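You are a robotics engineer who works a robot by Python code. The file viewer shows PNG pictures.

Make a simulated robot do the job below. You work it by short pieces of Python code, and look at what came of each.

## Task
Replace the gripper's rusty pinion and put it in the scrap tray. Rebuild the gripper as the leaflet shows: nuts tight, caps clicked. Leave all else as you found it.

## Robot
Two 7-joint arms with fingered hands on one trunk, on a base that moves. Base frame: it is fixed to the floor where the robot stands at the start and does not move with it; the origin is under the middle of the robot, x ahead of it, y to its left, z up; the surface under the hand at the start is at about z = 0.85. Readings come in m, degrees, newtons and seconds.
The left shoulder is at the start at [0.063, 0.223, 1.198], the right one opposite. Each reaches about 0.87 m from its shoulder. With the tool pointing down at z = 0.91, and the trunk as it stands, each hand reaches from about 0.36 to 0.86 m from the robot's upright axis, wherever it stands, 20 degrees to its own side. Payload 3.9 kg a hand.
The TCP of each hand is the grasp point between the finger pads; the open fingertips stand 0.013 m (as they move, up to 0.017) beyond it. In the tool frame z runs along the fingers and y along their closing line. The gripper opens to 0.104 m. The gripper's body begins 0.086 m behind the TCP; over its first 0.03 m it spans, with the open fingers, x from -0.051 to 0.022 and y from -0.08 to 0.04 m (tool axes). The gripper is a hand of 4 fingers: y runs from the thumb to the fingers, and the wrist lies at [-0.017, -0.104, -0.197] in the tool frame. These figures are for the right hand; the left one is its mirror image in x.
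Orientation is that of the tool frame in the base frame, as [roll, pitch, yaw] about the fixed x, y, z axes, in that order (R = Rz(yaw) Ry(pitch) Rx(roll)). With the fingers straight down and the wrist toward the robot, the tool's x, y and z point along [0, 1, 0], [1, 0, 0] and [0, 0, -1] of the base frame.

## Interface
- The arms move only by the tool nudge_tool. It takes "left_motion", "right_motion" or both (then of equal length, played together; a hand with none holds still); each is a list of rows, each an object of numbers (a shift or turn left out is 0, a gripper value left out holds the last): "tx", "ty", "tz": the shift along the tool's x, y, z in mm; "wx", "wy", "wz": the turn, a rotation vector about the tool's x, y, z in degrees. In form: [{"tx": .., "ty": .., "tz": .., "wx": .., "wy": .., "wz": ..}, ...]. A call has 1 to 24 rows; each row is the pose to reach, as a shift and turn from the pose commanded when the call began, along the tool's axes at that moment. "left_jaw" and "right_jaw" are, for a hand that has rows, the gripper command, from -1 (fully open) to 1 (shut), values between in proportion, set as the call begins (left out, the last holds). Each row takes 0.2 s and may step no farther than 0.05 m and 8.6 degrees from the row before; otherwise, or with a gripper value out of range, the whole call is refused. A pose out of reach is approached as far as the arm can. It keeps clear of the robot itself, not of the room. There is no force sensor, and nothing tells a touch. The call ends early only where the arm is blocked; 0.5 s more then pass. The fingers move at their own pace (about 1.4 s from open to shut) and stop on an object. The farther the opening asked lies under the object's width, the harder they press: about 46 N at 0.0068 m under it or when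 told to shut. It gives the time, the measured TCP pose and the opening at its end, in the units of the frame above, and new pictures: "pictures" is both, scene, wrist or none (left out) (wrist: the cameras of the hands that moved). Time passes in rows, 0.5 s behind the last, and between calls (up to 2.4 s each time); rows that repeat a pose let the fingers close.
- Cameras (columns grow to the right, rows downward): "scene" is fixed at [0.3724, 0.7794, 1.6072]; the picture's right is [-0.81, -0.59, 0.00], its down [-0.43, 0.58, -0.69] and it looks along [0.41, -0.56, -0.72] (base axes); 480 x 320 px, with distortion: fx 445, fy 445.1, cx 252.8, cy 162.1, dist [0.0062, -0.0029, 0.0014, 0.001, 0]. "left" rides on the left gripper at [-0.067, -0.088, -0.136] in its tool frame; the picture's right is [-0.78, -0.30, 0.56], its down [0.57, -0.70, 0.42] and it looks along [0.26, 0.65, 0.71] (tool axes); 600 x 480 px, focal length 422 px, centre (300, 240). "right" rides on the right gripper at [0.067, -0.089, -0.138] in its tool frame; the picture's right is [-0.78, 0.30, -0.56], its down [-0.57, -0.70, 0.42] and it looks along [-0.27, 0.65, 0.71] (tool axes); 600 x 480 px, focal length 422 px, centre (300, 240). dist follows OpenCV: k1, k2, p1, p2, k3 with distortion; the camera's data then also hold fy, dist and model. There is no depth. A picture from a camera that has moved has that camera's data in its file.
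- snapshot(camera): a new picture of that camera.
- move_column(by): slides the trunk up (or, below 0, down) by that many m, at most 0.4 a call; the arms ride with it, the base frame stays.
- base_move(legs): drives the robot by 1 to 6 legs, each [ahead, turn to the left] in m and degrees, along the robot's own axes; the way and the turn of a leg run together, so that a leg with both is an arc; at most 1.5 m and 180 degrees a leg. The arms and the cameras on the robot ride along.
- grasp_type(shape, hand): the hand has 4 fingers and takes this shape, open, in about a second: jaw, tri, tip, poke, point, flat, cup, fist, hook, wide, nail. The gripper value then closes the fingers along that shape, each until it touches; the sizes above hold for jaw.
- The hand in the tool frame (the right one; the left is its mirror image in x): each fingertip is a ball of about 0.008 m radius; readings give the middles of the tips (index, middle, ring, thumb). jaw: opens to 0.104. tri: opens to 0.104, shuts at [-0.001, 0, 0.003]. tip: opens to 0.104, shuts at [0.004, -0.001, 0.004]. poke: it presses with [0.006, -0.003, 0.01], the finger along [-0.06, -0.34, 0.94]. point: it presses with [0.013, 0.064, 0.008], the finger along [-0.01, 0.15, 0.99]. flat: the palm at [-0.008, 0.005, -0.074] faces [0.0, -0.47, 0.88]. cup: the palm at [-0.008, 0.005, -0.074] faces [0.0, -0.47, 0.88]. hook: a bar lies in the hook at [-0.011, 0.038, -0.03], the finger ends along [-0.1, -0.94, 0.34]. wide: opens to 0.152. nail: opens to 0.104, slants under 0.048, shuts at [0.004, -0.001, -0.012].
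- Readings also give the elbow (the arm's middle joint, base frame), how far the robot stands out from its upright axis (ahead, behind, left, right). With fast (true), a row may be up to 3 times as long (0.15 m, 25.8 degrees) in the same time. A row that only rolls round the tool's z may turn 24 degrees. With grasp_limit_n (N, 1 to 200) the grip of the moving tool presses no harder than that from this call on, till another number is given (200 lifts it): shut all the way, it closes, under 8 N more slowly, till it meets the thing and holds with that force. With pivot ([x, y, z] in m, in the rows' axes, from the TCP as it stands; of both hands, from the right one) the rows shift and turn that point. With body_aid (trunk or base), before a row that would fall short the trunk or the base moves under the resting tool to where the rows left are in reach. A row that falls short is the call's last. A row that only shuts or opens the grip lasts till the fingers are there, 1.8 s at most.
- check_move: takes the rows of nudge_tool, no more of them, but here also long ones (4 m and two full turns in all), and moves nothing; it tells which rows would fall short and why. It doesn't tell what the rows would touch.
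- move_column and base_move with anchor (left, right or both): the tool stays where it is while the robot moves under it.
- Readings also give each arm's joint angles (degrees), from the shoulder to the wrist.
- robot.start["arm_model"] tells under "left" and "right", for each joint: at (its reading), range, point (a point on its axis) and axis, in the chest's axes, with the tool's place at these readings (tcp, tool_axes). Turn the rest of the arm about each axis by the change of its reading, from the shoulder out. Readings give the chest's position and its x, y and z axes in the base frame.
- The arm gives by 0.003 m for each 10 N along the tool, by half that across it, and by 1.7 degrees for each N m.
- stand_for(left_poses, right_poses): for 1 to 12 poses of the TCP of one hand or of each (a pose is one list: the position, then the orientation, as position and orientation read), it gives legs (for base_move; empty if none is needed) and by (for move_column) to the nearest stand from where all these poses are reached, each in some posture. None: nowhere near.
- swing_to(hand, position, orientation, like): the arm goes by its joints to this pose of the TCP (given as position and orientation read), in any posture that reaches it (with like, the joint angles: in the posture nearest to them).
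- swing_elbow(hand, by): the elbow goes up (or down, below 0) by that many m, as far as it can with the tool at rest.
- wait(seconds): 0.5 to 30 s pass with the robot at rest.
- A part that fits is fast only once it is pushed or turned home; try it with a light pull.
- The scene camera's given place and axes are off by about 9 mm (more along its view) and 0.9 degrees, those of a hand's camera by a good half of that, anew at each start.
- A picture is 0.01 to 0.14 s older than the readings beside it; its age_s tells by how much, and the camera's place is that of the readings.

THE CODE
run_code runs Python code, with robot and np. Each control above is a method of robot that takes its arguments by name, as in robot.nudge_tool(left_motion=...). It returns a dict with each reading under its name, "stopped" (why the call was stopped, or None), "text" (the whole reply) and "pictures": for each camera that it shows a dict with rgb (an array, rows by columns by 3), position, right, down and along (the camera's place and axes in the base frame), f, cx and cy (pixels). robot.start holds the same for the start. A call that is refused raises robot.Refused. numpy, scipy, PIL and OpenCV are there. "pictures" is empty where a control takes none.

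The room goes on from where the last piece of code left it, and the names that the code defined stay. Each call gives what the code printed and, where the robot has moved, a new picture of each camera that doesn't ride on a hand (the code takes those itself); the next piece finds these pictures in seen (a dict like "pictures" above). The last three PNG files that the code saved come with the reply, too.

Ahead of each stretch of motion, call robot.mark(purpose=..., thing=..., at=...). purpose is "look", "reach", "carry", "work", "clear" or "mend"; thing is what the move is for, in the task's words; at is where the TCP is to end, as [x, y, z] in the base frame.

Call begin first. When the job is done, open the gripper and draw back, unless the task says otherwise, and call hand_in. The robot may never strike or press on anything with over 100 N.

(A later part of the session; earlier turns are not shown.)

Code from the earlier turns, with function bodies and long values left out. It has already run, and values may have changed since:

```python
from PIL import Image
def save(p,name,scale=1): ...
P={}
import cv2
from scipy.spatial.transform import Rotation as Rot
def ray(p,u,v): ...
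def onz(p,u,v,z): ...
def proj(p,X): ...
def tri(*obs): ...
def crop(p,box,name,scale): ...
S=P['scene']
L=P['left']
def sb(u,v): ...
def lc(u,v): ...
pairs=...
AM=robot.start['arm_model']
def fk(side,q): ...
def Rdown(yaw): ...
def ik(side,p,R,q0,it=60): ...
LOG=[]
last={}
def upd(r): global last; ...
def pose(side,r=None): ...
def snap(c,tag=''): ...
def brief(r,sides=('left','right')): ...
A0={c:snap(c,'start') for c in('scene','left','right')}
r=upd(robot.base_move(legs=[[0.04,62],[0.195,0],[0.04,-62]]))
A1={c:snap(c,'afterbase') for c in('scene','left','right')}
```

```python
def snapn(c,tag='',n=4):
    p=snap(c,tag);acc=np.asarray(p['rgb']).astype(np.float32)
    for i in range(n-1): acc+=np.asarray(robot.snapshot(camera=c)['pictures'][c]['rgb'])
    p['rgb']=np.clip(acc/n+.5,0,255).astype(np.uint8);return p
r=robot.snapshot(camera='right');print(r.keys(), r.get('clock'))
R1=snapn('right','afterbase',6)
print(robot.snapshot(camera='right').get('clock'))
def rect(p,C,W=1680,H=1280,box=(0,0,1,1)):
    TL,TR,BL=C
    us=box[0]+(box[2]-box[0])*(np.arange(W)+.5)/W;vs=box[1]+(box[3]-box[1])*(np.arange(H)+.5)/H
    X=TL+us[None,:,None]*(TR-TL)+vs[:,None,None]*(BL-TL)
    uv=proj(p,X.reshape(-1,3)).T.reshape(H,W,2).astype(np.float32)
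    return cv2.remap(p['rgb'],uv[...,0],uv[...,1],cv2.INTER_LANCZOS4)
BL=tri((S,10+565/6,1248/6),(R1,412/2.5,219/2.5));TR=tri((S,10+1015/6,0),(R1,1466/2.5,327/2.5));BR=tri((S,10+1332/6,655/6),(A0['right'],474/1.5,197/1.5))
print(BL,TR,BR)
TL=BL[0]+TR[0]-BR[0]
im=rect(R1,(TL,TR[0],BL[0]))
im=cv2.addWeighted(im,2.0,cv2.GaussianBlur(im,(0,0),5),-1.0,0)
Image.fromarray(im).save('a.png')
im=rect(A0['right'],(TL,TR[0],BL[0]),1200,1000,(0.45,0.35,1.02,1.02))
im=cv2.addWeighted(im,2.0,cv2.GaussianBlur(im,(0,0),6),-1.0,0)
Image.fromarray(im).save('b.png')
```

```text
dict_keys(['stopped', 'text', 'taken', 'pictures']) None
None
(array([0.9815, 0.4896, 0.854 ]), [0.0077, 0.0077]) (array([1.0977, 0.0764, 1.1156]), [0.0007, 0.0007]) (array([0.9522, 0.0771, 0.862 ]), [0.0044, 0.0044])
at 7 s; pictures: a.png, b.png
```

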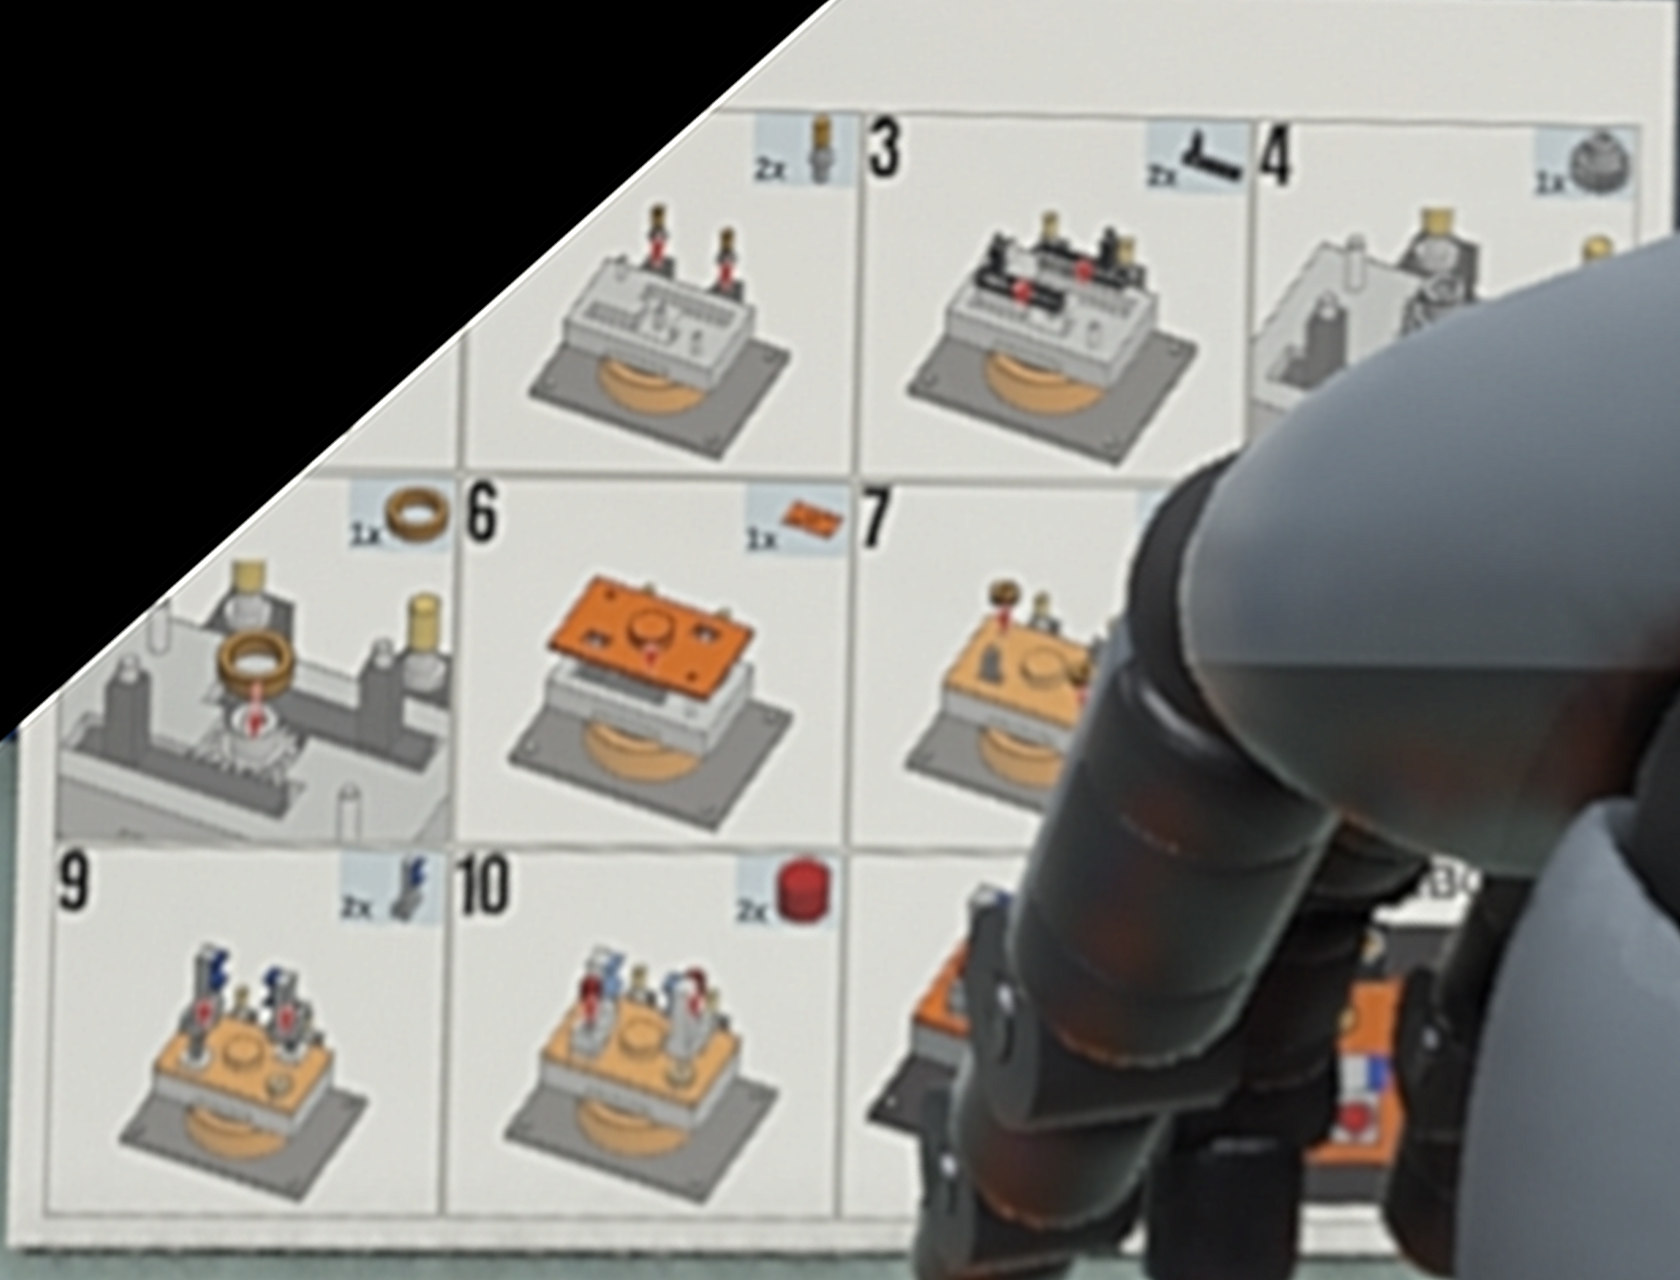

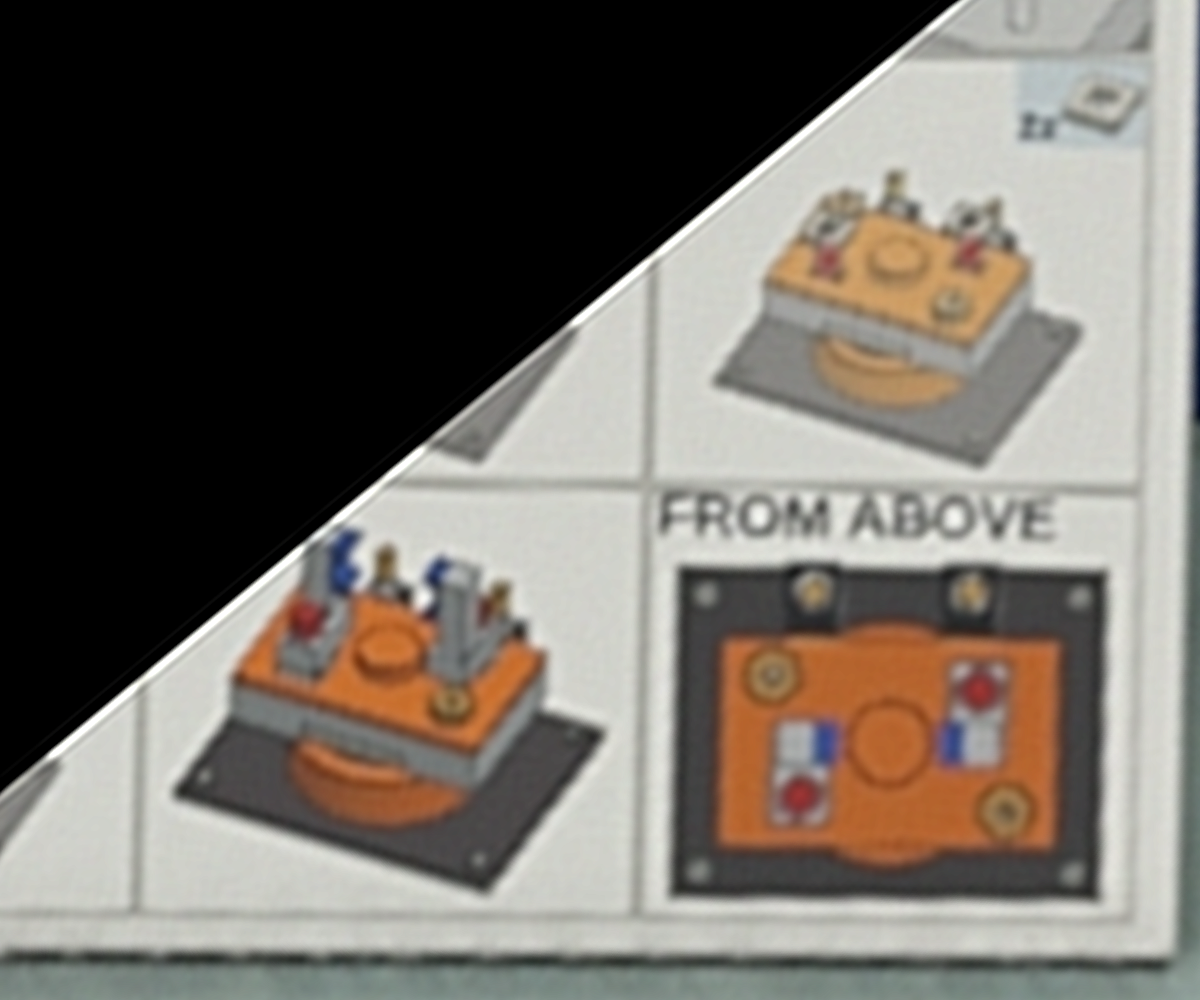

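```python
def orth(M):
    U,_,Vt=np.linalg.svd(M);return U@Vt
# nominal camera mounts (tool frame), from the readings
MOUNT={}
for s in('left','right'):
    ts=[];Rs=[]
    for p in LOG:
        if p['cam']==s:
            x,R=p['poses'][s];ts.append(R.T@(p['position']-x));Rs.append(R.T@np.c_[p['right'],p['down'],p['along']])
    MOUNT[s]=(np.mean(ts,0),orth(np.mean(Rs,0)));print(s,np.array(ts),MOUNT[s][1])
def chest(r=None):
    r=r or last
    return np.array(r['chest position']),orth(np.array(r['chest axes']).T)
def ikw(side,p,R,q0):
    c,Rc=chest();return ik(side,Rc.T@(p-c),Rc.T@R,q0)
def interp(p0,R0,p1,R1,s):
    return p0+(p1-p0)*s,Rot.from_rotvec(Rot.from_matrix(R1@R0.T).as_rotvec()*s).as_matrix()@R0
def ikpath(side,poses,q0,n=8):
    q=np.array(q0,float);good=True
    for (p0,R0),(p1,R1) in zip(poses[:-1],poses[1:]):
        for s in np.linspace(0,1,n+1)[1:]:
            q,ok=ikw(side,*interp(p0,R0,p1,R1,s),q);good&=ok
    return q,good
def look_pose(side,T,az,el,dist,px,roll):
    tm,Rm=MOUNT[side]
    v=Rm@np.array([(px[0]-300)/422.5,(px[1]-240)/422.5,1]);v/=np.linalg.norm(v)
    az,el=np.radians([az,el]);w=np.array([np.cos(el)*np.cos(az),np.cos(el)*np.sin(az),-np.sin(el)])
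    def fr(f,l):
        l=l-f*(l@f);l/=np.linalg.norm(l);return np.c_[f,l,np.cross(f,l)]
    R=Rot.from_rotvec(w*np.radians(roll)).as_matrix()@fr(w,np.cross([0,0,1.],w))@fr(v,np.array([1.,0,0])).T
    return T-w*dist-R@tm,R
T=np.array([0.69,0.42,0.965])
for az in(65,80):
  for el in(22,30):
    for roll in(-30,0,30):
        p,R=look_pose('right',T,az,el,0.36,(165,200),roll)
        q,ok=ikpath('right',[pose('right'),(p,R)],last['right_joint angles'])
        c,Rc=chest();el_=c+Rc@fk('right',q)[2][3]
        print(az,el,roll,p,Rot.from_matrix(R).as_euler('xyz',degrees=True).round(),ok,q.round(),'elbow',el_.round(2),'idx',(p+R@[0.012,0.059,0.003]).round(2))
```

```text
left [[-0.0664 -0.0874 -0.1349]
 [-0.0656 -0.0859 -0.1353]] [[-0.7767  0.5717  0.2644]
 [-0.2958 -0.7016  0.6483]
 [ 0.5562  0.4253  0.714 ]]
right [[ 0.0674 -0.0894 -0.1385]
 [ 0.067  -0.089  -0.1372]
 [ 0.067  -0.089  -0.1372]] [[-0.7755 -0.5733 -0.2645]
 [ 0.2974 -0.7012  0.648 ]
 [-0.557   0.4239  0.7142]]
65 22 -30 [0.6779 0.2342 1.0662] [150.  28. 165.] True [ 121.   68. -124.  115. -115.  -14. -165.] elbow [ 0.43 -0.17  1.37] idx [0.67 0.29 1.08]
65 22 0 [0.6768 0.2191 1.0313] [148.   1. 153.] True [ 118.   66. -129.  111. -112.  -19. -141.] elbow [ 0.44 -0.16  1.36] idx [0.69 0.27 1.06]
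65 22 30 [0.6584 0.2131 0.9986] [152. -27. 141.] False [  44.   73.  -57.  114.  -85.   15. -169.] elbow [ 0.38 -0.25  1.16] idx [0.69 0.25 1.03]
65 30 -30 [0.6846 0.2485 1.0894] [159.  27. 169.] True [ 141.   53. -138.  110. -117.  -17. -145.] elbow [ 0.41 -0.09  1.45] idx [0.68 0.31 1.1 ]
65 30 0 [0.6815 0.2292 1.0567] [156.   1. 153.] False [ 108.   73. -111.  115.  -88.    4. -169.] elbow [ 0.43 -0.2   1.33] idx [0.7  0.28 1.08]
65 30 30 [0.6612 0.2192 1.0262] [160. -25. 137.] False [  43.   63.  -43.  110.  -90.   37. -169.] elbow [ 0.41 -0.23  1.12] idx [0.7  0.26 1.05]
80 22 -30 [0.7264 0.2374 1.0662] [ 150.   28. -180.] True [ 126.   52. -134.   94. -129.  -40. -147.] elbow [ 0.46 -0.1   1.39] idx [0.7  0.29 1.08]
80 22 0 [0.7293 0.2226 1.0313] [148.   1. 168.] False [ 114.   56. -124.   91. -142.  -36. -113.] elbow [ 0.48 -0.12  1.35] idx [0.73 0.28 1.06]
80 22 30 [0.713  0.212  0.9986] [152. -27. 156.] False [  21.   52.  -21.   97.  -92.   45. -169.] elbow [ 0.35 -0.22  1.04] idx [0.74 0.26 1.03]
80 30 -30 [0.7292 0.2529 1.0894] [ 159.   27. -176.] False [ 132.   49. -132.   94. -141.  -35. -129.] elbow [ 0.45 -0.07  1.42] idx [0.71 0.31 1.1 ]
80 30 0 [0.7312 0.2335 1.0567] [156.   1. 168.] False [ 130.   42. -142.   88. -130.  -42. -110.] elbow [ 0.46 -0.05  1.41] idx [0.73 0.29 1.08]
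80 30 30 [0.7142 0.2185 1.0262] [160. -25. 152.] False [  37.   61.  -36.   95.  -81.   45. -169.] elbow [ 0.39 -0.23  1.1 ] idx [0.74 0.27 1.05]
at 7 s; pictures: none, as the robot has not moved
```

```python
def fkw(side,q):
    c,Rc=chest();x,R,pts,ax=fk(side,q);return c+Rc@x,Rc@R,c+pts@Rc.T
rng=np.random.default_rng(0)
q0=np.array(last['right_joint angles'])
p,R=look_pose('right',T,75,24,0.36,(165,190),0)
print(p,Rot.from_matrix(R).as_euler('xyz',degrees=True))
sol=[]
for k in range(60):
    rg=np.array(AM['right']['range']);qi=rng.uniform(rg[:,0]*.7,rg[:,1]*.7)
    q,ok=ikw('right',p,R,qi)
    if ok: sol.append(q)
sol.sort(key=lambda q:np.linalg.norm(q-q0))
for q in sol[::2]:
    path=[fkw('right',q0+(q-q0)*s) for s in np.linspace(0,1,15)]
    tips=np.array([[x+Rr@t for t in([0.012,0.059,0.003],[0,-0.06,0],[-0.035,0.06,0])] for x,Rr,_ in path]).reshape(-1,3)
    print(q.round(),'elbow',fkw('right',q)[2][3].round(2),'tips max y',tips[:,1].max().round(2),'min z',tips[:,2].min().round(2))
```

```text
[0.7139 0.2195 1.0355] [151.0387   1.1284 162.4645]
[ 112.   63. -116.  102. -157.  -22. -100.] elbow [ 0.46 -0.16  1.35] tips max y 0.36 min z 1.01
[ 115.   62. -121.  101. -149.  -24. -105.] elbow [ 0.46 -0.15  1.36] tips max y 0.36 min z 1.01
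[ 122.   56. -132.   98. -133.  -30. -117.] elbow [ 0.46 -0.12  1.38] tips max y 0.37 min z 1.01
[ 80.  70. -95. 107.  -1.  18.  83.] elbow [ 0.45 -0.21  1.24] tips max y 0.37 min z 1.01
[ 68.  68. -79. 102. -27.  23. 104.] elbow [ 0.44 -0.22  1.2 ] tips max y 0.37 min z 1.01
[ 65.  67. -74. 101. -33.  25. 109.] elbow [ 0.44 -0.22  1.19] tips max y 0.37 min z 1.01
[ 107.   67. -124.  116.   56.   18.   37.] elbow [ 0.45 -0.18  1.33] tips max y 0.39 min z 1.01
[ 59.  65. -66.  99. -42.  28. 115.] elbow [ 0.44 -0.22  1.17] tips max y 0.37 min z 1.01
[ 52.  61. -56.  97. -54.  33. 123.] elbow [ 0.44 -0.21  1.14] tips max y 0.38 min z 1.01
[ 49.  58. -50.  96. -60.  36. 126.] elbow [ 0.43 -0.21  1.12] tips max y 0.38 min z 1.01
[ 43.  52. -40.  95. -70.  43. 130.] elbow [ 0.43 -0.19  1.09] tips max y 0.38 min z 1.01
[ 34.  37. -22.  94. -89.  59. 134.] elbow [ 0.42 -0.15  1.02] tips max y 0.4 min z 1.01
[ 32.  33. -18.  94. -93.  62. 134.] elbow [ 0.42 -0.13  1.01] tips max y 0.4 min z 1.01
[  28.    9.    1.   94. -114.   82.  129.] elbow [ 0.4  -0.04  0.96] tips max y 0.43 min z 1.01
[  29.   15.   -3.   94. -109.   77.  131.] elbow [ 0.4  -0.06  0.97] tips max y 0.42 min z 1.01
[  29.   18.   -5.   94. -106.   75.  132.] elbow [ 0.41 -0.08  0.97] tips max y 0.42 min z 1.01
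[ 56.  65. -53. 117. 102. -29. -23.] elbow [ 0.43 -0.22  1.16] tips max y 0.44 min z 1.01
[ 43.  55. -38. 117.  91. -41. -21.] elbow [ 0.42 -0.21  1.1 ] tips max y 0.46 min z 1.01
[  29.  -15.    6.  113.   43. -100.  -43.] elbow [0.38 0.08 0.96] tips max y 0.55 min z 1.01
[ 89.  71. -88. 114. 145. -16. -51.] elbow [ 0.45 -0.2   1.28] tips max y 0.44 min z 1.01
[ 95.  70. -94. 111. 159. -16. -63.] elbow [ 0.45 -0.2   1.29] tips max y 0.45 min z 1.01
[ 96.  70. -95. 111. 161. -16. -65.] elbow [ 0.45 -0.19  1.3 ] tips max y 0.45 min z 1.01
at 7 s; pictures: none, as the robot has not moved
```

```python
for px,roll in(((165,190),0),((200,130),-15),((170,170),-25)):
    p,R=look_pose('right',T,57,25,0.37,px,roll)
    print(px,roll,p,Rot.from_matrix(R).as_euler('xyz',degrees=True),'idx',(p+R@[0.012,0.059,0.003]).round(3),'thumb',(p+R@[0,-0.06,0]).round(3))
    sol=[]
    for k in range(50):
        rg=np.array(AM['right']['range']);qi=np.clip(q0+rng.normal(0,50,7),rg[:,0]+4,rg[:,1]-4)
        q,ok=ikw('right',p,R,qi)
        if ok: sol.append(q)
    sol.sort(key=lambda q:np.linalg.norm(q-q0))
    for q in sol[:12:2]:
        path=[fkw('right',q0+(q-q0)*s) for s in np.linspace(0,1,15)]
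        tips=np.array([[x+Rr@t for t in([0.012,0.059,0.003],[0,-0.06,0],[-0.035,0.06,0])] for x,Rr,_ in path]).reshape(-1,3)
        print('  ',q.round(),'elbow',fkw('right',q)[2][3].round(2),'tips max y',tips[:,1].max().round(2),'min z',tips[:,2].min().round(2))
```

```text
(165, 190) 0 [0.6466 0.2154 1.043 ] [152.0379   1.1724 144.4846] idx [0.667 0.266 1.068] thumb [0.616 0.172 1.015]
   [ 104.   79. -103.  125. -128.    9. -127.] elbow [ 0.41 -0.22  1.32] tips max y 0.33 min z 1.01
   [ 108.   78. -107.  126. -137.    9. -116.] elbow [ 0.41 -0.21  1.33] tips max y 0.33 min z 1.01
   [  96.   80.  -97.  124. -117.    9. -142.] elbow [ 0.41 -0.23  1.3 ] tips max y 0.33 min z 1.01
   [  90.   80.  -91.  123. -112.   10. -150.] elbow [ 0.41 -0.23  1.29] tips max y 0.33 min z 1.01
   [ 112.   77. -110.  127. -148.   10. -103.] elbow [ 0.41 -0.2   1.35] tips max y 0.33 min z 1.01
   [  72.   79.  -73.  123. -105.   16. -162.] elbow [ 0.41 -0.24  1.24] tips max y 0.33 min z 1.01
(200, 130) -15 [0.651  0.2052 1.0417] [160.8523  15.1484 150.0133] idx [0.666 0.262 1.054] thumb [0.627 0.154 1.023]
   [  84.   78.  -80.  123. -107.   25. -169.] elbow [ 0.42 -0.23  1.27] tips max y 0.33 min z 1.02
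   [  84.   78.  -80.  123. -107.   25. -169.] elbow [ 0.42 -0.23  1.27] tips max y 0.33 min z 1.02
   [  84.   78.  -80.  123. -107.   25. -169.] elbow [ 0.42 -0.23  1.27] tips max y 0.33 min z 1.02
   [  84.   78.  -81.  123. -107.   25. -169.] elbow [ 0.42 -0.23  1.27] tips max y 0.33 min z 1.02
   [  84.   78.  -81.  123. -107.   25. -169.] elbow [ 0.42 -0.23  1.27] tips max y 0.33 min z 1.02
   [  84.   78.  -81.  123. -107.   25. -169.] elbow [ 0.42 -0.23  1.27] tips max y 0.33 min z 1.02
(170, 170) -25 [0.6548 0.2219 1.0688] [155.3034  24.1909 154.5021] idx [0.66  0.28  1.084] thumb [0.641 0.168 1.046]
   [ 113.   76. -106.  126. -129.   13. -144.] elbow [ 0.41 -0.2   1.35] tips max y 0.33 min z 1.05
   [ 114.   76. -106.  126. -129.   13. -144.] elbow [ 0.41 -0.2   1.35] tips max y 0.33 min z 1.05
   [ 108.   77. -102.  126. -124.   14. -152.] elbow [ 0.41 -0.21  1.34] tips max y 0.33 min z 1.05
   [ 106.   77. -100.  125. -122.   14. -155.] elbow [ 0.41 -0.21  1.33] tips max y 0.33 min z 1.05
   [ 105.   78.  -98.  125. -121.   15. -156.] elbow [ 0.41 -0.21  1.33] tips max y 0.33 min z 1.05
   [ 118.   75. -111.  127. -136.   13. -134.] elbow [ 0.41 -0.19  1.37] tips max y 0.33 min z 1.05
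at 7 s; pictures: none, as the robot has not moved
```

```python
CMD={s:pose(s) for s in('left','right')}
CMD={s:(CMD[s][0],CMD[s][1]) for s in CMD}
JAW={'left':-1,'right':-1}
def dense(start,wps,blend=0.02):
    # wps: list of (p,R,step[m/row]); returns dense poses and row-time
    pts=[start]+[(np.array(w[0],float),w[1]) for w in wps];steps=[w[2] for w in wps];out=[(pts[0][0],pts[0][1],steps[0])]
    n=len(wps);Ls=[np.linalg.norm(pts[i+1][0]-pts[i][0]) for i in range(n)]
    bl=[0]+[min(wps[i][3] if len(wps[i])>3 else blend,0.49*Ls[i] if i>0 else 0.95*Ls[i],0.49*Ls[i+1] if i<n-2 else 0.95*Ls[i+1]) for i in range(n-1)]+[0]
    for i in range(n):
        a=bl[i]/Ls[i] if Ls[i]>1e-9 else 0;b=1-bl[i+1]/Ls[i] if Ls[i]>1e-9 else 1
        for s in np.linspace(a,b,41)[1:]: out.append((*interp(*pts[i],*pts[i+1],s),steps[i]))
        if i<n-1 and bl[i+1]>0:
            A=interp(*pts[i],*pts[i+1],b);B=pts[i+1];C=interp(*pts[i+1],*pts[i+2],bl[i+1]/Ls[i+1])
            for s in np.linspace(0,1,21)[1:]:
                out.append((*interp(*interp(*A,*B,s),*interp(*B,*C,s),s),np.sqrt(steps[i]*steps[i+1]) ))
    return out
def timing(D,astep):
    t=[0]
    for (p0,R0,_),(p1,R1,st) in zip(D[:-1],D[1:]):
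        t.append(t[-1]+max(np.linalg.norm(p1-p0)/st,np.degrees(Rot.from_matrix(R1@R0.T).magnitude())/astep)+1e-9)
    return np.array(t)
def make(side,wps,n=None,blend=0.02,astep=7.5):
    D=dense(CMD[side],wps,blend);t=timing(D,astep)
    ease=t[-1]>3
    nn=max(1,int(np.ceil(t[-1]-1e-3+(1 if ease else 0))))
    n=n or nn
    w=np.ones(n)
    if ease: w[0]=w[-1]=0.5
    ts=np.cumsum(w)/w.sum()*t[-1];out=[]
    for x in ts:
        i=min(max(np.searchsorted(t,x),1),len(t)-1);s=np.clip((x-t[i-1])/(t[i]-t[i-1]),0,1)
        out.append(interp(*D[i-1][:2],*D[i][:2],s))
    return out
def torows(side,poses):
    p0,R0=CMD[side];rows=[]
    for p,R in poses:
        d=R0.T@(p-p0)*1000;w=np.degrees(Rot.from_matrix(R0.T@R).as_rotvec())
        rows.append(dict(tx=float(d[0]),ty=float(d[1]),tz=float(d[2]),wx=float(w[0]),wy=float(w[1]),wz=float(w[2])))
    return rows
def err(side):
    p,R=pose(side);return (p-CMD[side][0])*1000,np.degrees(Rot.from_matrix(R@CMD[side][1].T).as_rotvec())
def run(plans,jaw={},force=None,check=False,quiet=False):
    kw={s+'_motion':torows(s,ps) for s,ps in plans.items()}
    if check:
        r=robot.check_move(**kw);print([len(v) for v in plans.values()],r['text']);return r
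    for s,j in jaw.items():
        if j is not None: kw[s+'_jaw']=float(j);JAW[s]=float(j)
    if force is not None: kw['grasp_limit_n']=force
    r=upd(robot.nudge_tool(**kw))
    for s,ps in plans.items(): CMD[s]=ps[-1]
    if r['stopped']: print('STOPPED',r['stopped'],r['text'])
    if not quiet:
        for s in plans:
            e=err(s);print('t',r['clock'],s,r[s+'_position'],r[s+'_orientation'],'gap',r[s+'_finger_gap'],'err mm',e[0].round(1),'deg',e[1].round(1),'q',np.round(r[s+'_joint angles']).astype(int).tolist())
    return r
def go(side,wps,jaw=None,force=None,check=False,blend=0.02,astep=7.5,hold=0,quiet=False):
    ps=make(side,wps,None,blend,astep);ps=ps+[ps[-1]]*hold
    if check: return run({side:ps[:24]},check=True)
    while ps:
        r=run({side:ps[:24]},{side:jaw},force,quiet=quiet);ps=ps[24:];jaw=None;force=None
        if r['stopped']: break
    return r
def go2(wl,wr,jl=None,jr=None,check=False):
    n=max(len(make('left',wl)),len(make('right',wr)))
    return run({'left':make('left',wl,n),'right':make('right',wr,n)},{'left':jl,'right':jr},check=check)
OBS=look_pose('right',T,57,25,0.37,(165,190),0)
robot.mark(purpose='reach',thing='near red cap',at=[0.667,0.472,1.075])
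r=upd(robot.grasp_type(shape='tip',hand='left'));print(r['left_fingertips'],r['left_finger_gap'])
wl=[([0.60,0.58,1.09],Rdown(35),0.035),([0.667,0.472,1.075],Rdown(0),0.03)]
wr=[(*OBS,0.03)]
go2(wl,wr,check=True)
p=snap('left','tipshape');save(p,'l.png',1.5)
```

```text
[[-0.0119, 0.0575, 0.0025], [0.011, -0.0025, -0.0416], [0.0305, -0.0076, -0.0472], [0.0, -0.06, 0.0008]] 0.0981
[14, 14] every row is in reach
left fingertips at the last pose, as now bent (base frame): [[0.655, 0.414, 1.072], [0.678, 0.475, 1.117], [0.697, 0.48, 1.124], [0.667, 0.532, 1.074]]
right fingertips at the last pose, as now bent (base frame): [[0.666, 0.265, 1.068], [0.686, 0.253, 1.068], [0.704, 0.237, 1.072], [0.615, 0.171, 1.015]]
at 8 s; pictures: scene, l.png
```

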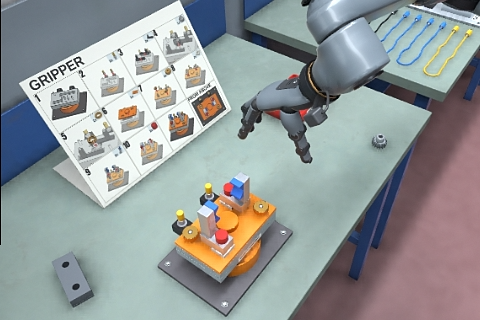

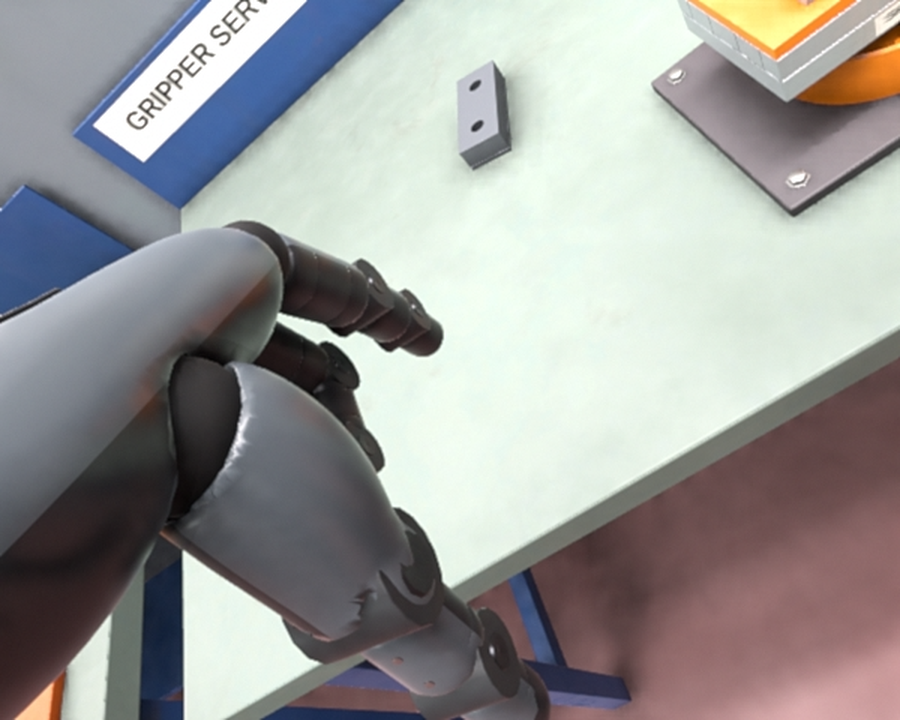

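```python
def Rtilt(yaw,tilt):  # lean about the pinch axis, spare fingers up (left hand)
    return Rdown(yaw)@Rot.from_euler('y',tilt,degrees=True).as_matrix()
print(Rtilt(0,35))
wl=[([0.57,0.58,1.075],Rtilt(45,15),0.035),([0.635,0.468,1.045],Rtilt(0,35),0.03)]
r=go2(wl,wr,check=True)
if 'every row is in reach' in r['text']:
    robot.mark(purpose='reach',thing='near red cap',at=[0.635,0.468,1.045])
    go2(wl,wr,jl=0.15)
    print(last['left_fingertips'],last['left_elbow'])
    A2={c:snapn(c,'precapL') for c in('scene','left','right')}
    save(A2['left'],'l.png',2.5);save(A2['right'],'r.png',2.5)
```

```text
[[ 0.8192  0.      0.5736]
 [ 0.     -1.     -0.    ]
 [ 0.5736  0.     -0.8192]]
[14, 14] every row is in reach
left fingertips at the last pose, as now bent (base frame): [[0.627, 0.41, 1.036], [0.62, 0.471, 1.086], [0.631, 0.476, 1.102], [0.636, 0.528, 1.044]]
right fingertips at the last pose, as now bent (base frame): [[0.666, 0.265, 1.068], [0.686, 0.253, 1.068], [0.704, 0.237, 1.072], [0.615, 0.171, 1.015]]
t 11.6 left [0.6364, 0.4694, 1.0442] [-180.0, -34.9, 0.1] gap 0.0431 err mm [ 1.4  1.4 -0.8] deg [-0.   0.1  0.1] q [1, 52, 15, 138, 84, -80, -62]
t 11.6 right [0.646, 0.2139, 1.0436] [152.2, 1.1, 144.4] gap 0.1038 err mm [-0.6 -1.5  0.6] deg [-0.1  0.2 -0.1] q [77, 80, -78, 123, -106, 14, -160]
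[[-0.0088, 0.0291, 0.0039], [0.0115, -0.0047, -0.0456], [0.0303, -0.0067, -0.0538], [-0.0001, -0.0313, 0.0033]] [0.2553, 0.6707, 1.0283]
at 12 s; pictures: scene, l.png, r.png
```

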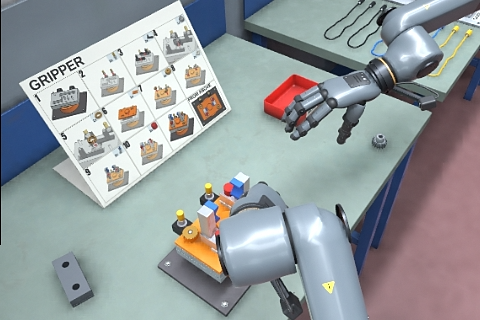

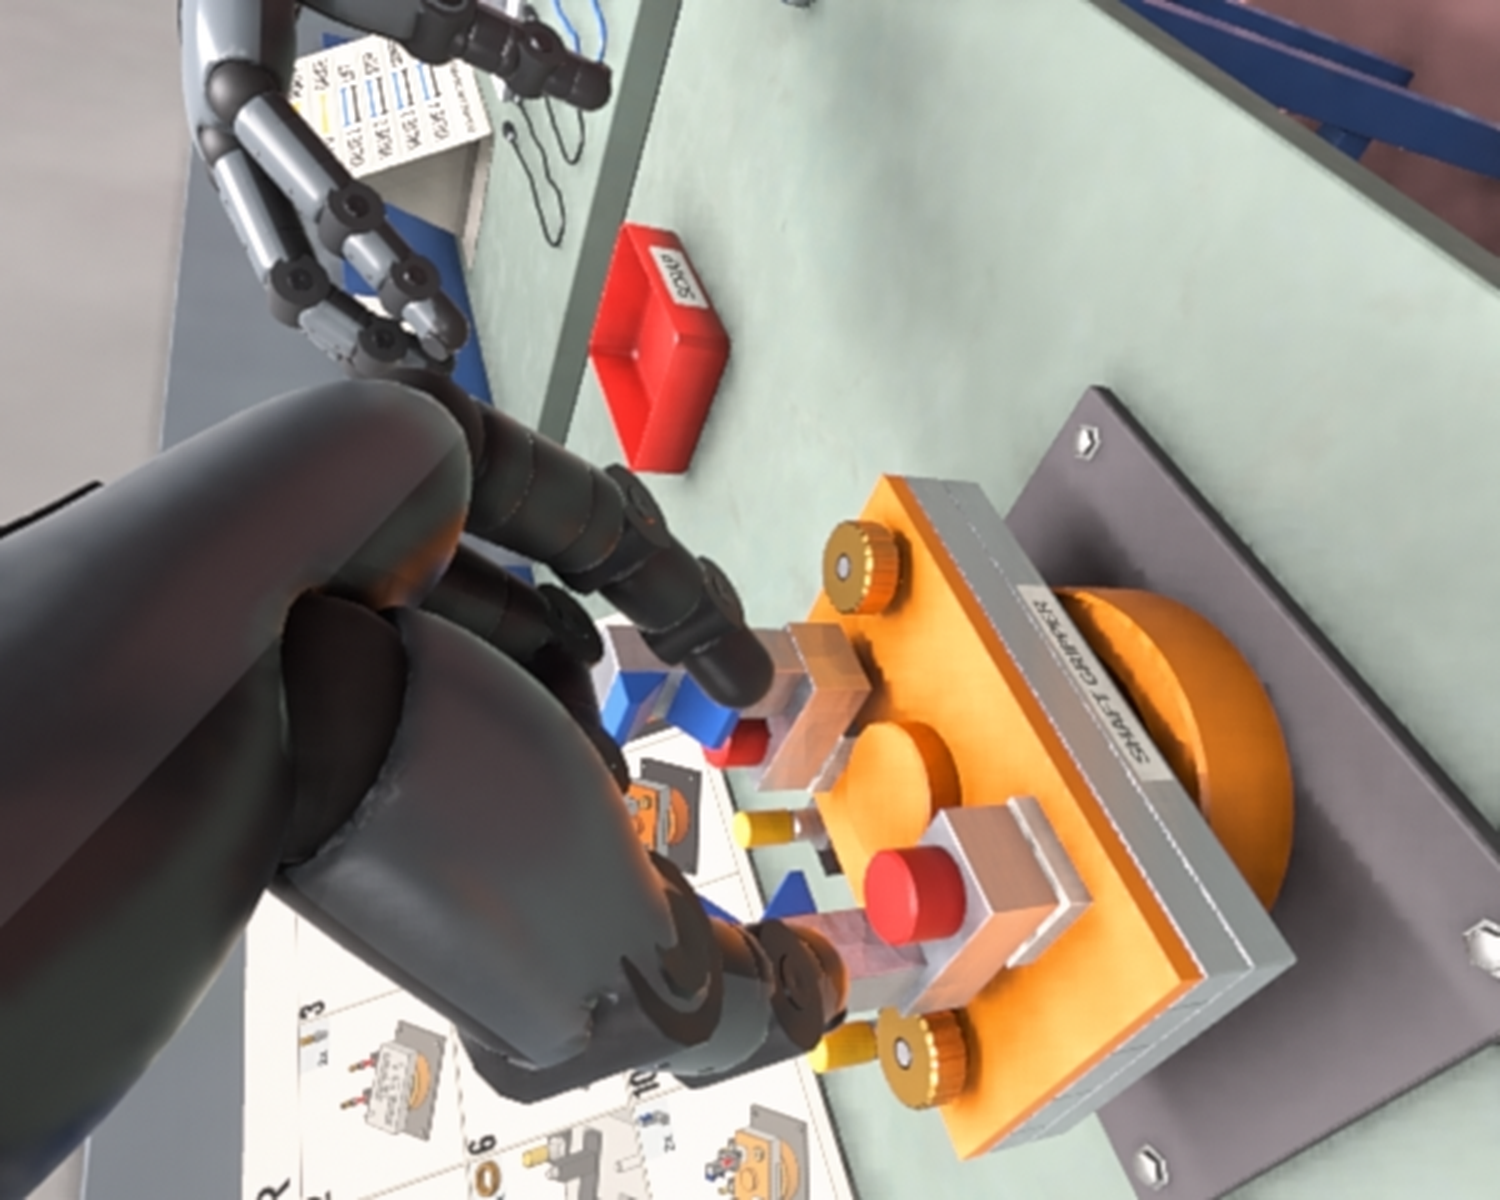

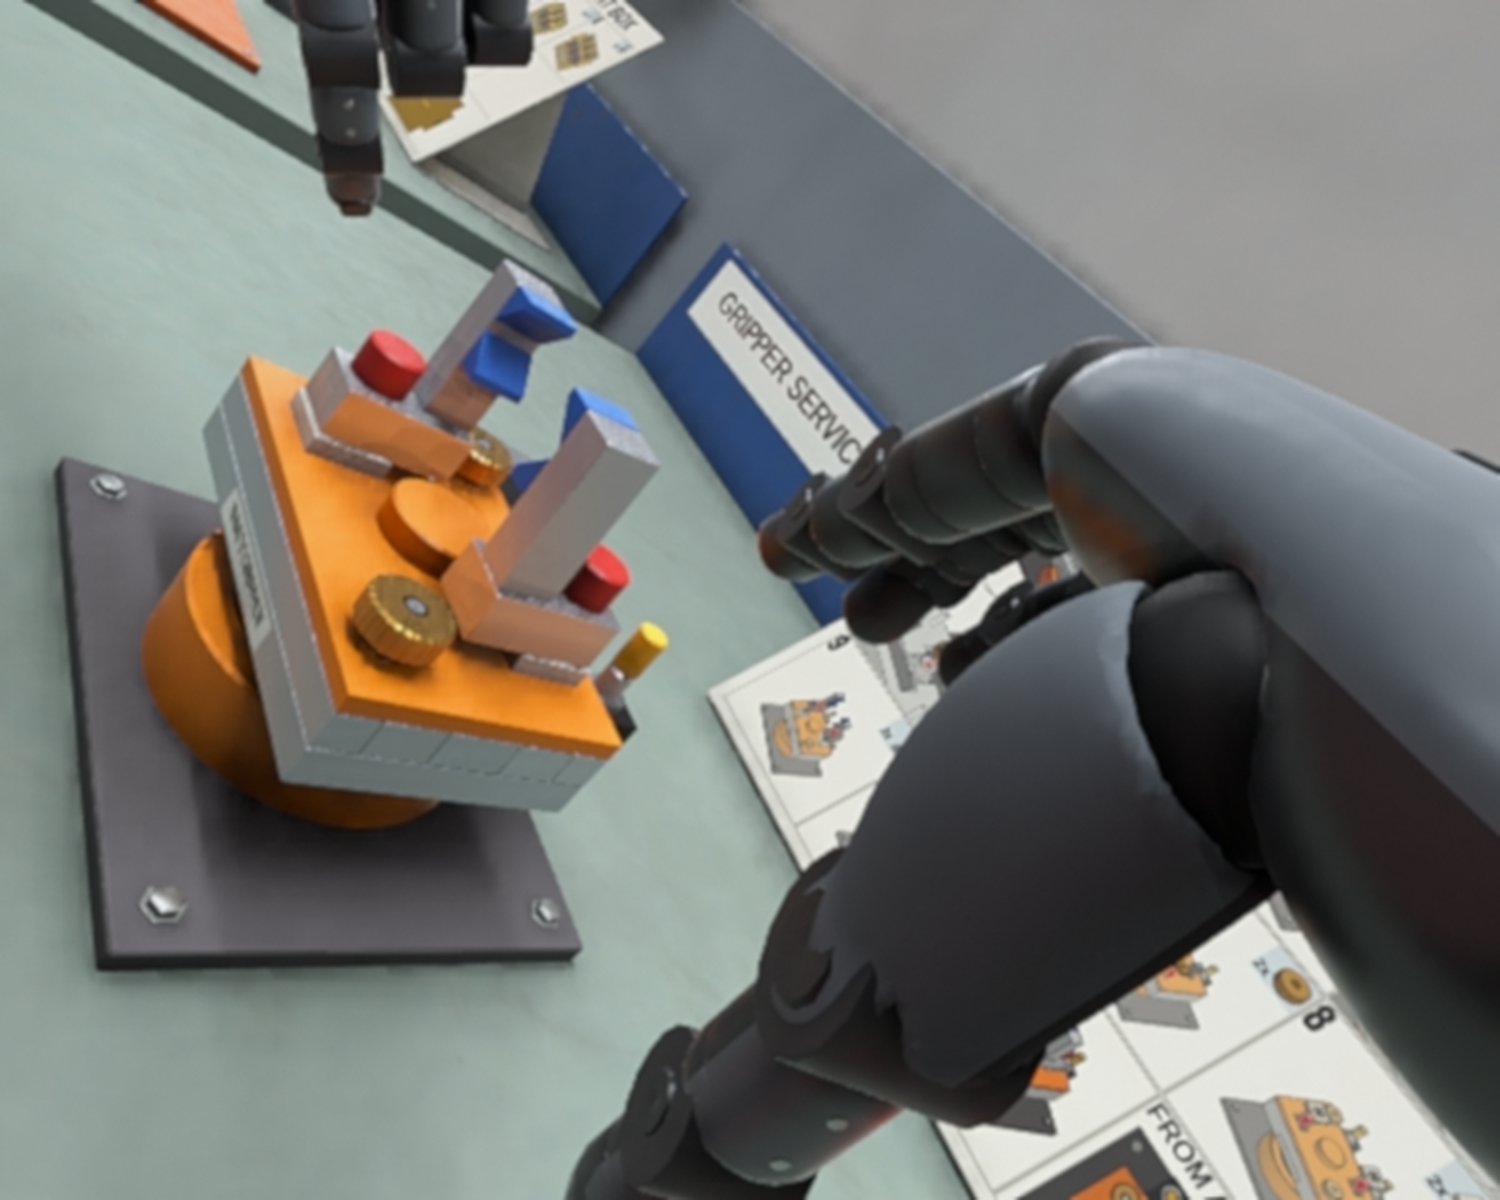

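```python
from scipy.optimize import least_squares
OB=[]
def add(p,sc,d,sig=0.7,off=(0,0)):
    for k,(U,V) in d.items(): OB.append((p['id'],k,off[0]+U/sc,off[1]+V/sc,sig))
add(A2['left'],2.5,dict(cFL=(1185,982),cFR=(887,476),cBL=(963,1158),hFL=(1296,959),pFR=(1094,386),bFR=(1085,441),bBL=(1151,1165),sR=(843,567),sL=(903,1053)))
add(A2['right'],2.5,dict(cFL=(251,356),cFR=(348,696),cBR=(623,744),hFL=(203,430),hFR=(281,778),hBR=(558,810),pFL=(64,458),pFR=(105,955),pBR=(581,948),bFL=(109,484),bFR=(164,902),bBR=(546,911),sR=(416,606),sL=(483,443),leafBL=(708,693),signA=(732,259),signB=(687,313),yR=(653,636)))
add(R1,2.5,dict(cFR=(374,1002),cBR=(551,698),hFR=(336,1024),pFR=(305,1165),pBR=(552,738),bFR=(298,1101),sR=(348,876),leafBL=(412,219),yL=(265,373),yR=(490,538),hole1=(53,18),leafTR=(1466,327)))
add(A1['left'],2,dict(cFL=(1033,68),hFL=(1050,135),pFL=(1057,279),pBL=(868,111),bFL=(1064,238),bBL=(901,99),hole1=(635,167),hole2=(633,114),signA=(124,164),signB=(192,216)))
add(A0['left'],5,dict(cFL=(313,598),cFR=(941,60),hFL=(408,692),pFL=(482,928),pFR=(1243,335),bFL=(496,853),bFR=(1150,338),sR=(767,48)),off=(190,0))
add(A0['left'],1.5,dict(hole1=(276,198),hole2=(282,163),signA=(5,181),signB=(51,211)))
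add(A0['right'],1.5,dict(pBR=(169,116),bBR=(141,108),leafBR=(474,197),cBR=(129,16)))
add(A0['scene'],7,dict(cFL=(490,790),cFR=(886,335),cBL=(172,573),hFL=(497,862),pFL=(535,1085),pFR=(998,500),pBL=(55,742),bFL=(523,1008),bFR=(932,506),bBL=(123,724),sR=(777,322),sL=(282,503),yL=(211,370),yR=(409,180)),0.5,(150,160))
add(A0['scene'],3,dict(hole1=(228,859),hole2=(197,793),leafBL=(312,624),leafBR=(694,328)),0.5)
add(A0['scene'],6,dict(leafTR=(1015,0)),1.0,(10,0))
G=dict(x=0.691,y=0.42,th=0.0,zc=0.94,ca=0.05,cb=0.08,zh=0.905,pa=0.08,pb=0.105,zp=0.86,ba=0.07,bb=0.092,zb=0.865,sa=0.032,sb=0.055,zs=0.955,ya=0.075,yb=0.037,zy=0.965)
def W(a,b,z,g=None):
    g=g or G;c,s=np.cos(np.radians(g['th'])),np.sin(np.radians(g['th']))
    return np.array([g['x']+c*a-s*b,g['y']+s*a+c*b,z])
def feat(k,g,free):
    if k in free: return free[k]
    if k in('sR','sL'): s=1 if k=='sL' else -1;return W(s*g['sa'],s*g['sb'],g['zs'],g)
    if k in('yR','yL'): s=1 if k=='yL' else -1;return W(g['ya'],s*g['yb'],g['zy'],g)
    sa=-1 if k[1]=='F' else 1;sb_=1 if k[2]=='L' else -1
    a,b,z={'c':('ca','cb','zc'),'h':('ca','cb','zh'),'p':('pa','pb','zp'),'b':('ba','bb','zb')}[k[0]]
    return W(sa*g[a],sb_*g[b],g[z],g)
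CAL={c:np.zeros(6) for c in('left','right','scene')};PD={}
def cal(p,d=None,dp=None):
    d=CAL[p['cam']] if d is None else d
    dp=PD.get(p['id'],np.zeros(6)) if dp is None else dp
    Rc=orth(np.c_[p['right'],p['down'],p['along']]);q=dict(p);d=d+dp
    q['position']=p['position']+Rc@d[:3];R2=Rc@Rot.from_rotvec(d[3:]).as_matrix()
    q['right'],q['down'],q['along']=R2.T;return q
FREE={}
TIPOB=[]  # (pic id, side, finger, u, v, sig)
def BA(verbose=True):
    names=sorted({o[1] for o in OB if len(o[1])>3})
    for k in names:
        if k not in FREE: FREE[k]=tri(*[(cal(LOG[o[0]]),o[2],o[3]) for o in OB if o[1]==k])[0]
    ids=sorted({o[0] for o in OB if LOG[o[0]]['cam']!='scene'});gk=list(G)
    x0=np.r_[[G[k] for k in gk],np.concatenate([CAL[c] for c in CAL]),np.concatenate([FREE[k] for k in names]),np.zeros(6*len(ids))]
    def un(x):
        g=dict(zip(gk,x));i=len(gk);C={c:x[i+6*j:i+6*j+6] for j,c in enumerate(CAL)};i+=18
        fr={k:x[i+3*j:i+3*j+3] for j,k in enumerate(names)};i+=3*len(names)
        pd={k:x[i+6*j:i+6*j+6] for j,k in enumerate(ids)};return g,C,fr,pd
    allids={o[0] for o in OB}|{o[0] for o in TIPOB}
    def res(x):
        g,C,fr,pd=un(x);cams={i:cal(LOG[i],C[LOG[i]['cam']],pd.get(i,np.zeros(6))) for i in allids};out=[]
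        for i,k,u,v,s in OB: out+=list((proj(cams[i],feat(k,g,fr))-[u,v])/s)
        for i,side,f,u,v,s in TIPOB:
            p=LOG[i];x_,R_=p['poses'][side];cm=cal(p,C[p['cam']],np.zeros(6)) if p['cam']==side else cams[i]
            out+=list((proj(cm,x_+R_@p['tips'][side][f])-[u,v])/s)
        for c in C: out+=list(C[c]/(np.r_[[0.009]*3,[0.016]*3] if c=='scene' else np.r_[[0.004]*3,[0.008]*3]))
        for k in pd: out+=list(pd[k]/np.r_[[0.0004]*3,[0.001]*3])
        return np.array(out)
    s=least_squares(res,x0,loss='soft_l1',f_scale=2,x_scale='jac');g,C,fr,pd=un(s.x)
    G.update(g);CAL.update(C);FREE.update(fr);PD.update(pd)
    if verbose:
        cov=np.linalg.inv(s.jac.T@s.jac);sd=np.sqrt(np.diag(cov))
        print({k:round(float(v),4) for k,v in G.items()});print('sd x y th z',sd[:4])
        for j,c in enumerate(CAL): print(c,(CAL[c][:3]*1000).round(1),np.degrees(CAL[c][3:]).round(2),'sd',(sd[len(gk)+6*j:len(gk)+6*j+3]*1000).round(1))
        rr=s.fun[:2*len(OB)].reshape(-1,2);print('rms',np.sqrt((rr**2).mean()))
        for o,e in zip(OB,rr):
            if np.linalg.norm(e)>2: print(o[:2],LOG[o[0]]['cam'],(e*o[4]).round(1))
        print('tips',s.fun[2*len(OB):2*len(OB)+2*len(TIPOB)].round(1))
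        print({k:v.round(4).tolist() for k,v in FREE.items()})
BA()
for p in LOG:
    if p['cam']!='scene':
        x,R=p['poses'][p['cam']];print(p['id'],p['cam'],p['tag'],R.T@(p['position']-x),np.degrees(Rot.from_matrix(MOUNT[p['cam']][1].T@R.T@orth(np.c_[p['right'],p['down'],p['along']])).as_rotvec()).round(2),(PD.get(p['id'],np.zeros(6))*1000).round(1))
```

```text
{'x': 0.7124, 'y': 0.4164, 'th': -0.7446, 'zc': 0.9425, 'ca': 0.0527, 'cb': 0.0845, 'zh': 0.9067, 'pa': 0.0825, 'pb': 0.1089, 'zp': 0.861, 'ba': 0.0687, 'bb': 0.0954, 'zb': 0.8649, 'sa': 0.0347, 'sb': 0.0601, 'zs': 0.96, 'ya': 0.0749, 'yb': 0.04, 'zy': 0.9605}
sd x y th z [0.0007 0.0007 0.1582 0.0013]
left [ -2.9  -4.1 -16.7] [ 0.01  0.53 -0.06] sd [1.6 1.2 1.5]
right [ 3.6 -2.3 -3.4] [-0.4  -0.28  0.15] sd [1.3 1.4 1.4]
scene [-19.8 -21.2   0.6] [-0.6   0.6   0.51] sd [4.5 3.8 3.4]
rms 5.433674723570354
(9, 'bFR') left [-1.  -1.4]
(9, 'bBL') left [ 0.8 -1.2]
(9, 'sR') left [0.9 1.2]
(10, 'cBR') right [0.7 1.6]
(10, 'hFR') right [0.6 1.4]
(10, 'hBR') right [2.6 1. ]
(10, 'pFL') right [-0.9 -1.5]
(10, 'pBR') right [-2.2 -1. ]
(10, 'bFL') right [-0.4 -1.6]
(10, 'bBR') right [-1.7 -1. ]
(10, 'sL') right [2.8 0.4]
(6, 'cBR') right [ 0.7 -2.4]
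(6, 'hFR') right [-0.5 -2.4]
(6, 'pFR') right [1.  3.2]
(6, 'pBR') right [-0.6  2.1]
(6, 'bFR') right [0.3 1.4]
(6, 'hole1') right [-47.2   5.9]
(4, 'pBL') left [1.5 0.7]
(4, 'bBL') left [1.1 1.3]
(1, 'pFL') left [-1.7  0.2]
(1, 'hole1') left [ 1.2 -1.6]
(2, 'cBR') right [2.4 0.1]
(0, 'pBL') scene [1.3 0. ]
(0, 'bBL') scene [1.5 0.3]
(0, 'hole1') scene [-4.3 -1.5]
tips []
{'hole1': [0.899, 0.6474, 0.8652], 'hole2': [0.9384, 0.6275, 0.8714], 'leafBL': [0.9948, 0.4881, 0.8522], 'leafBR': [0.9664, 0.0712, 0.856], 'leafTR': [1.1205, 0.0594, 1.1112], 'signA': [1.2391, 1.0244, 0.9961], 'signB': [1.2394, 1.0275, 0.9238]}
1 left start [-0.0664 -0.0874 -0.1349] [0.02 0.01 0.02] [-0.4 -0.2 -0.   0.8 -1.3  0. ]
2 right start [ 0.0674 -0.0894 -0.1385] [ 0.08 -0.04 -0.06] [-0.   0.   0.  -0.1 -0.3 -0. ]
4 left afterbase [-0.0656 -0.0859 -0.1353] [-0.02 -0.01 -0.02] [ 0.3  0.2  0.1 -1.1  1.6  0.8]
5 right afterbase [ 0.067  -0.089  -0.1372] [-0.04  0.02  0.03] [0. 0. 0. 0. 0. 0.]
6 right afterbase [ 0.067  -0.089  -0.1372] [-0.04  0.02  0.03] [ 0.2 -0.1  0.1 -0.6  0.1 -2. ]
7 left tipshape [-0.0656 -0.0859 -0.1352] [-0.01 -0.04 -0.05] [0. 0. 0. 0. 0. 0.]
9 left precapL [-0.0662 -0.0854 -0.1366] [-0.17 -0.05  0.09] [ 0.  -0.  -0.2  0.2 -0.  -0.9]
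10 right precapL [ 0.0674 -0.0887 -0.1376] [-0.04  0.05 -0.05] [-0.1  0.1 -0.1  0.6  0.1  2.2]
at 12 s; pictures: none, as the robot has not moved
```

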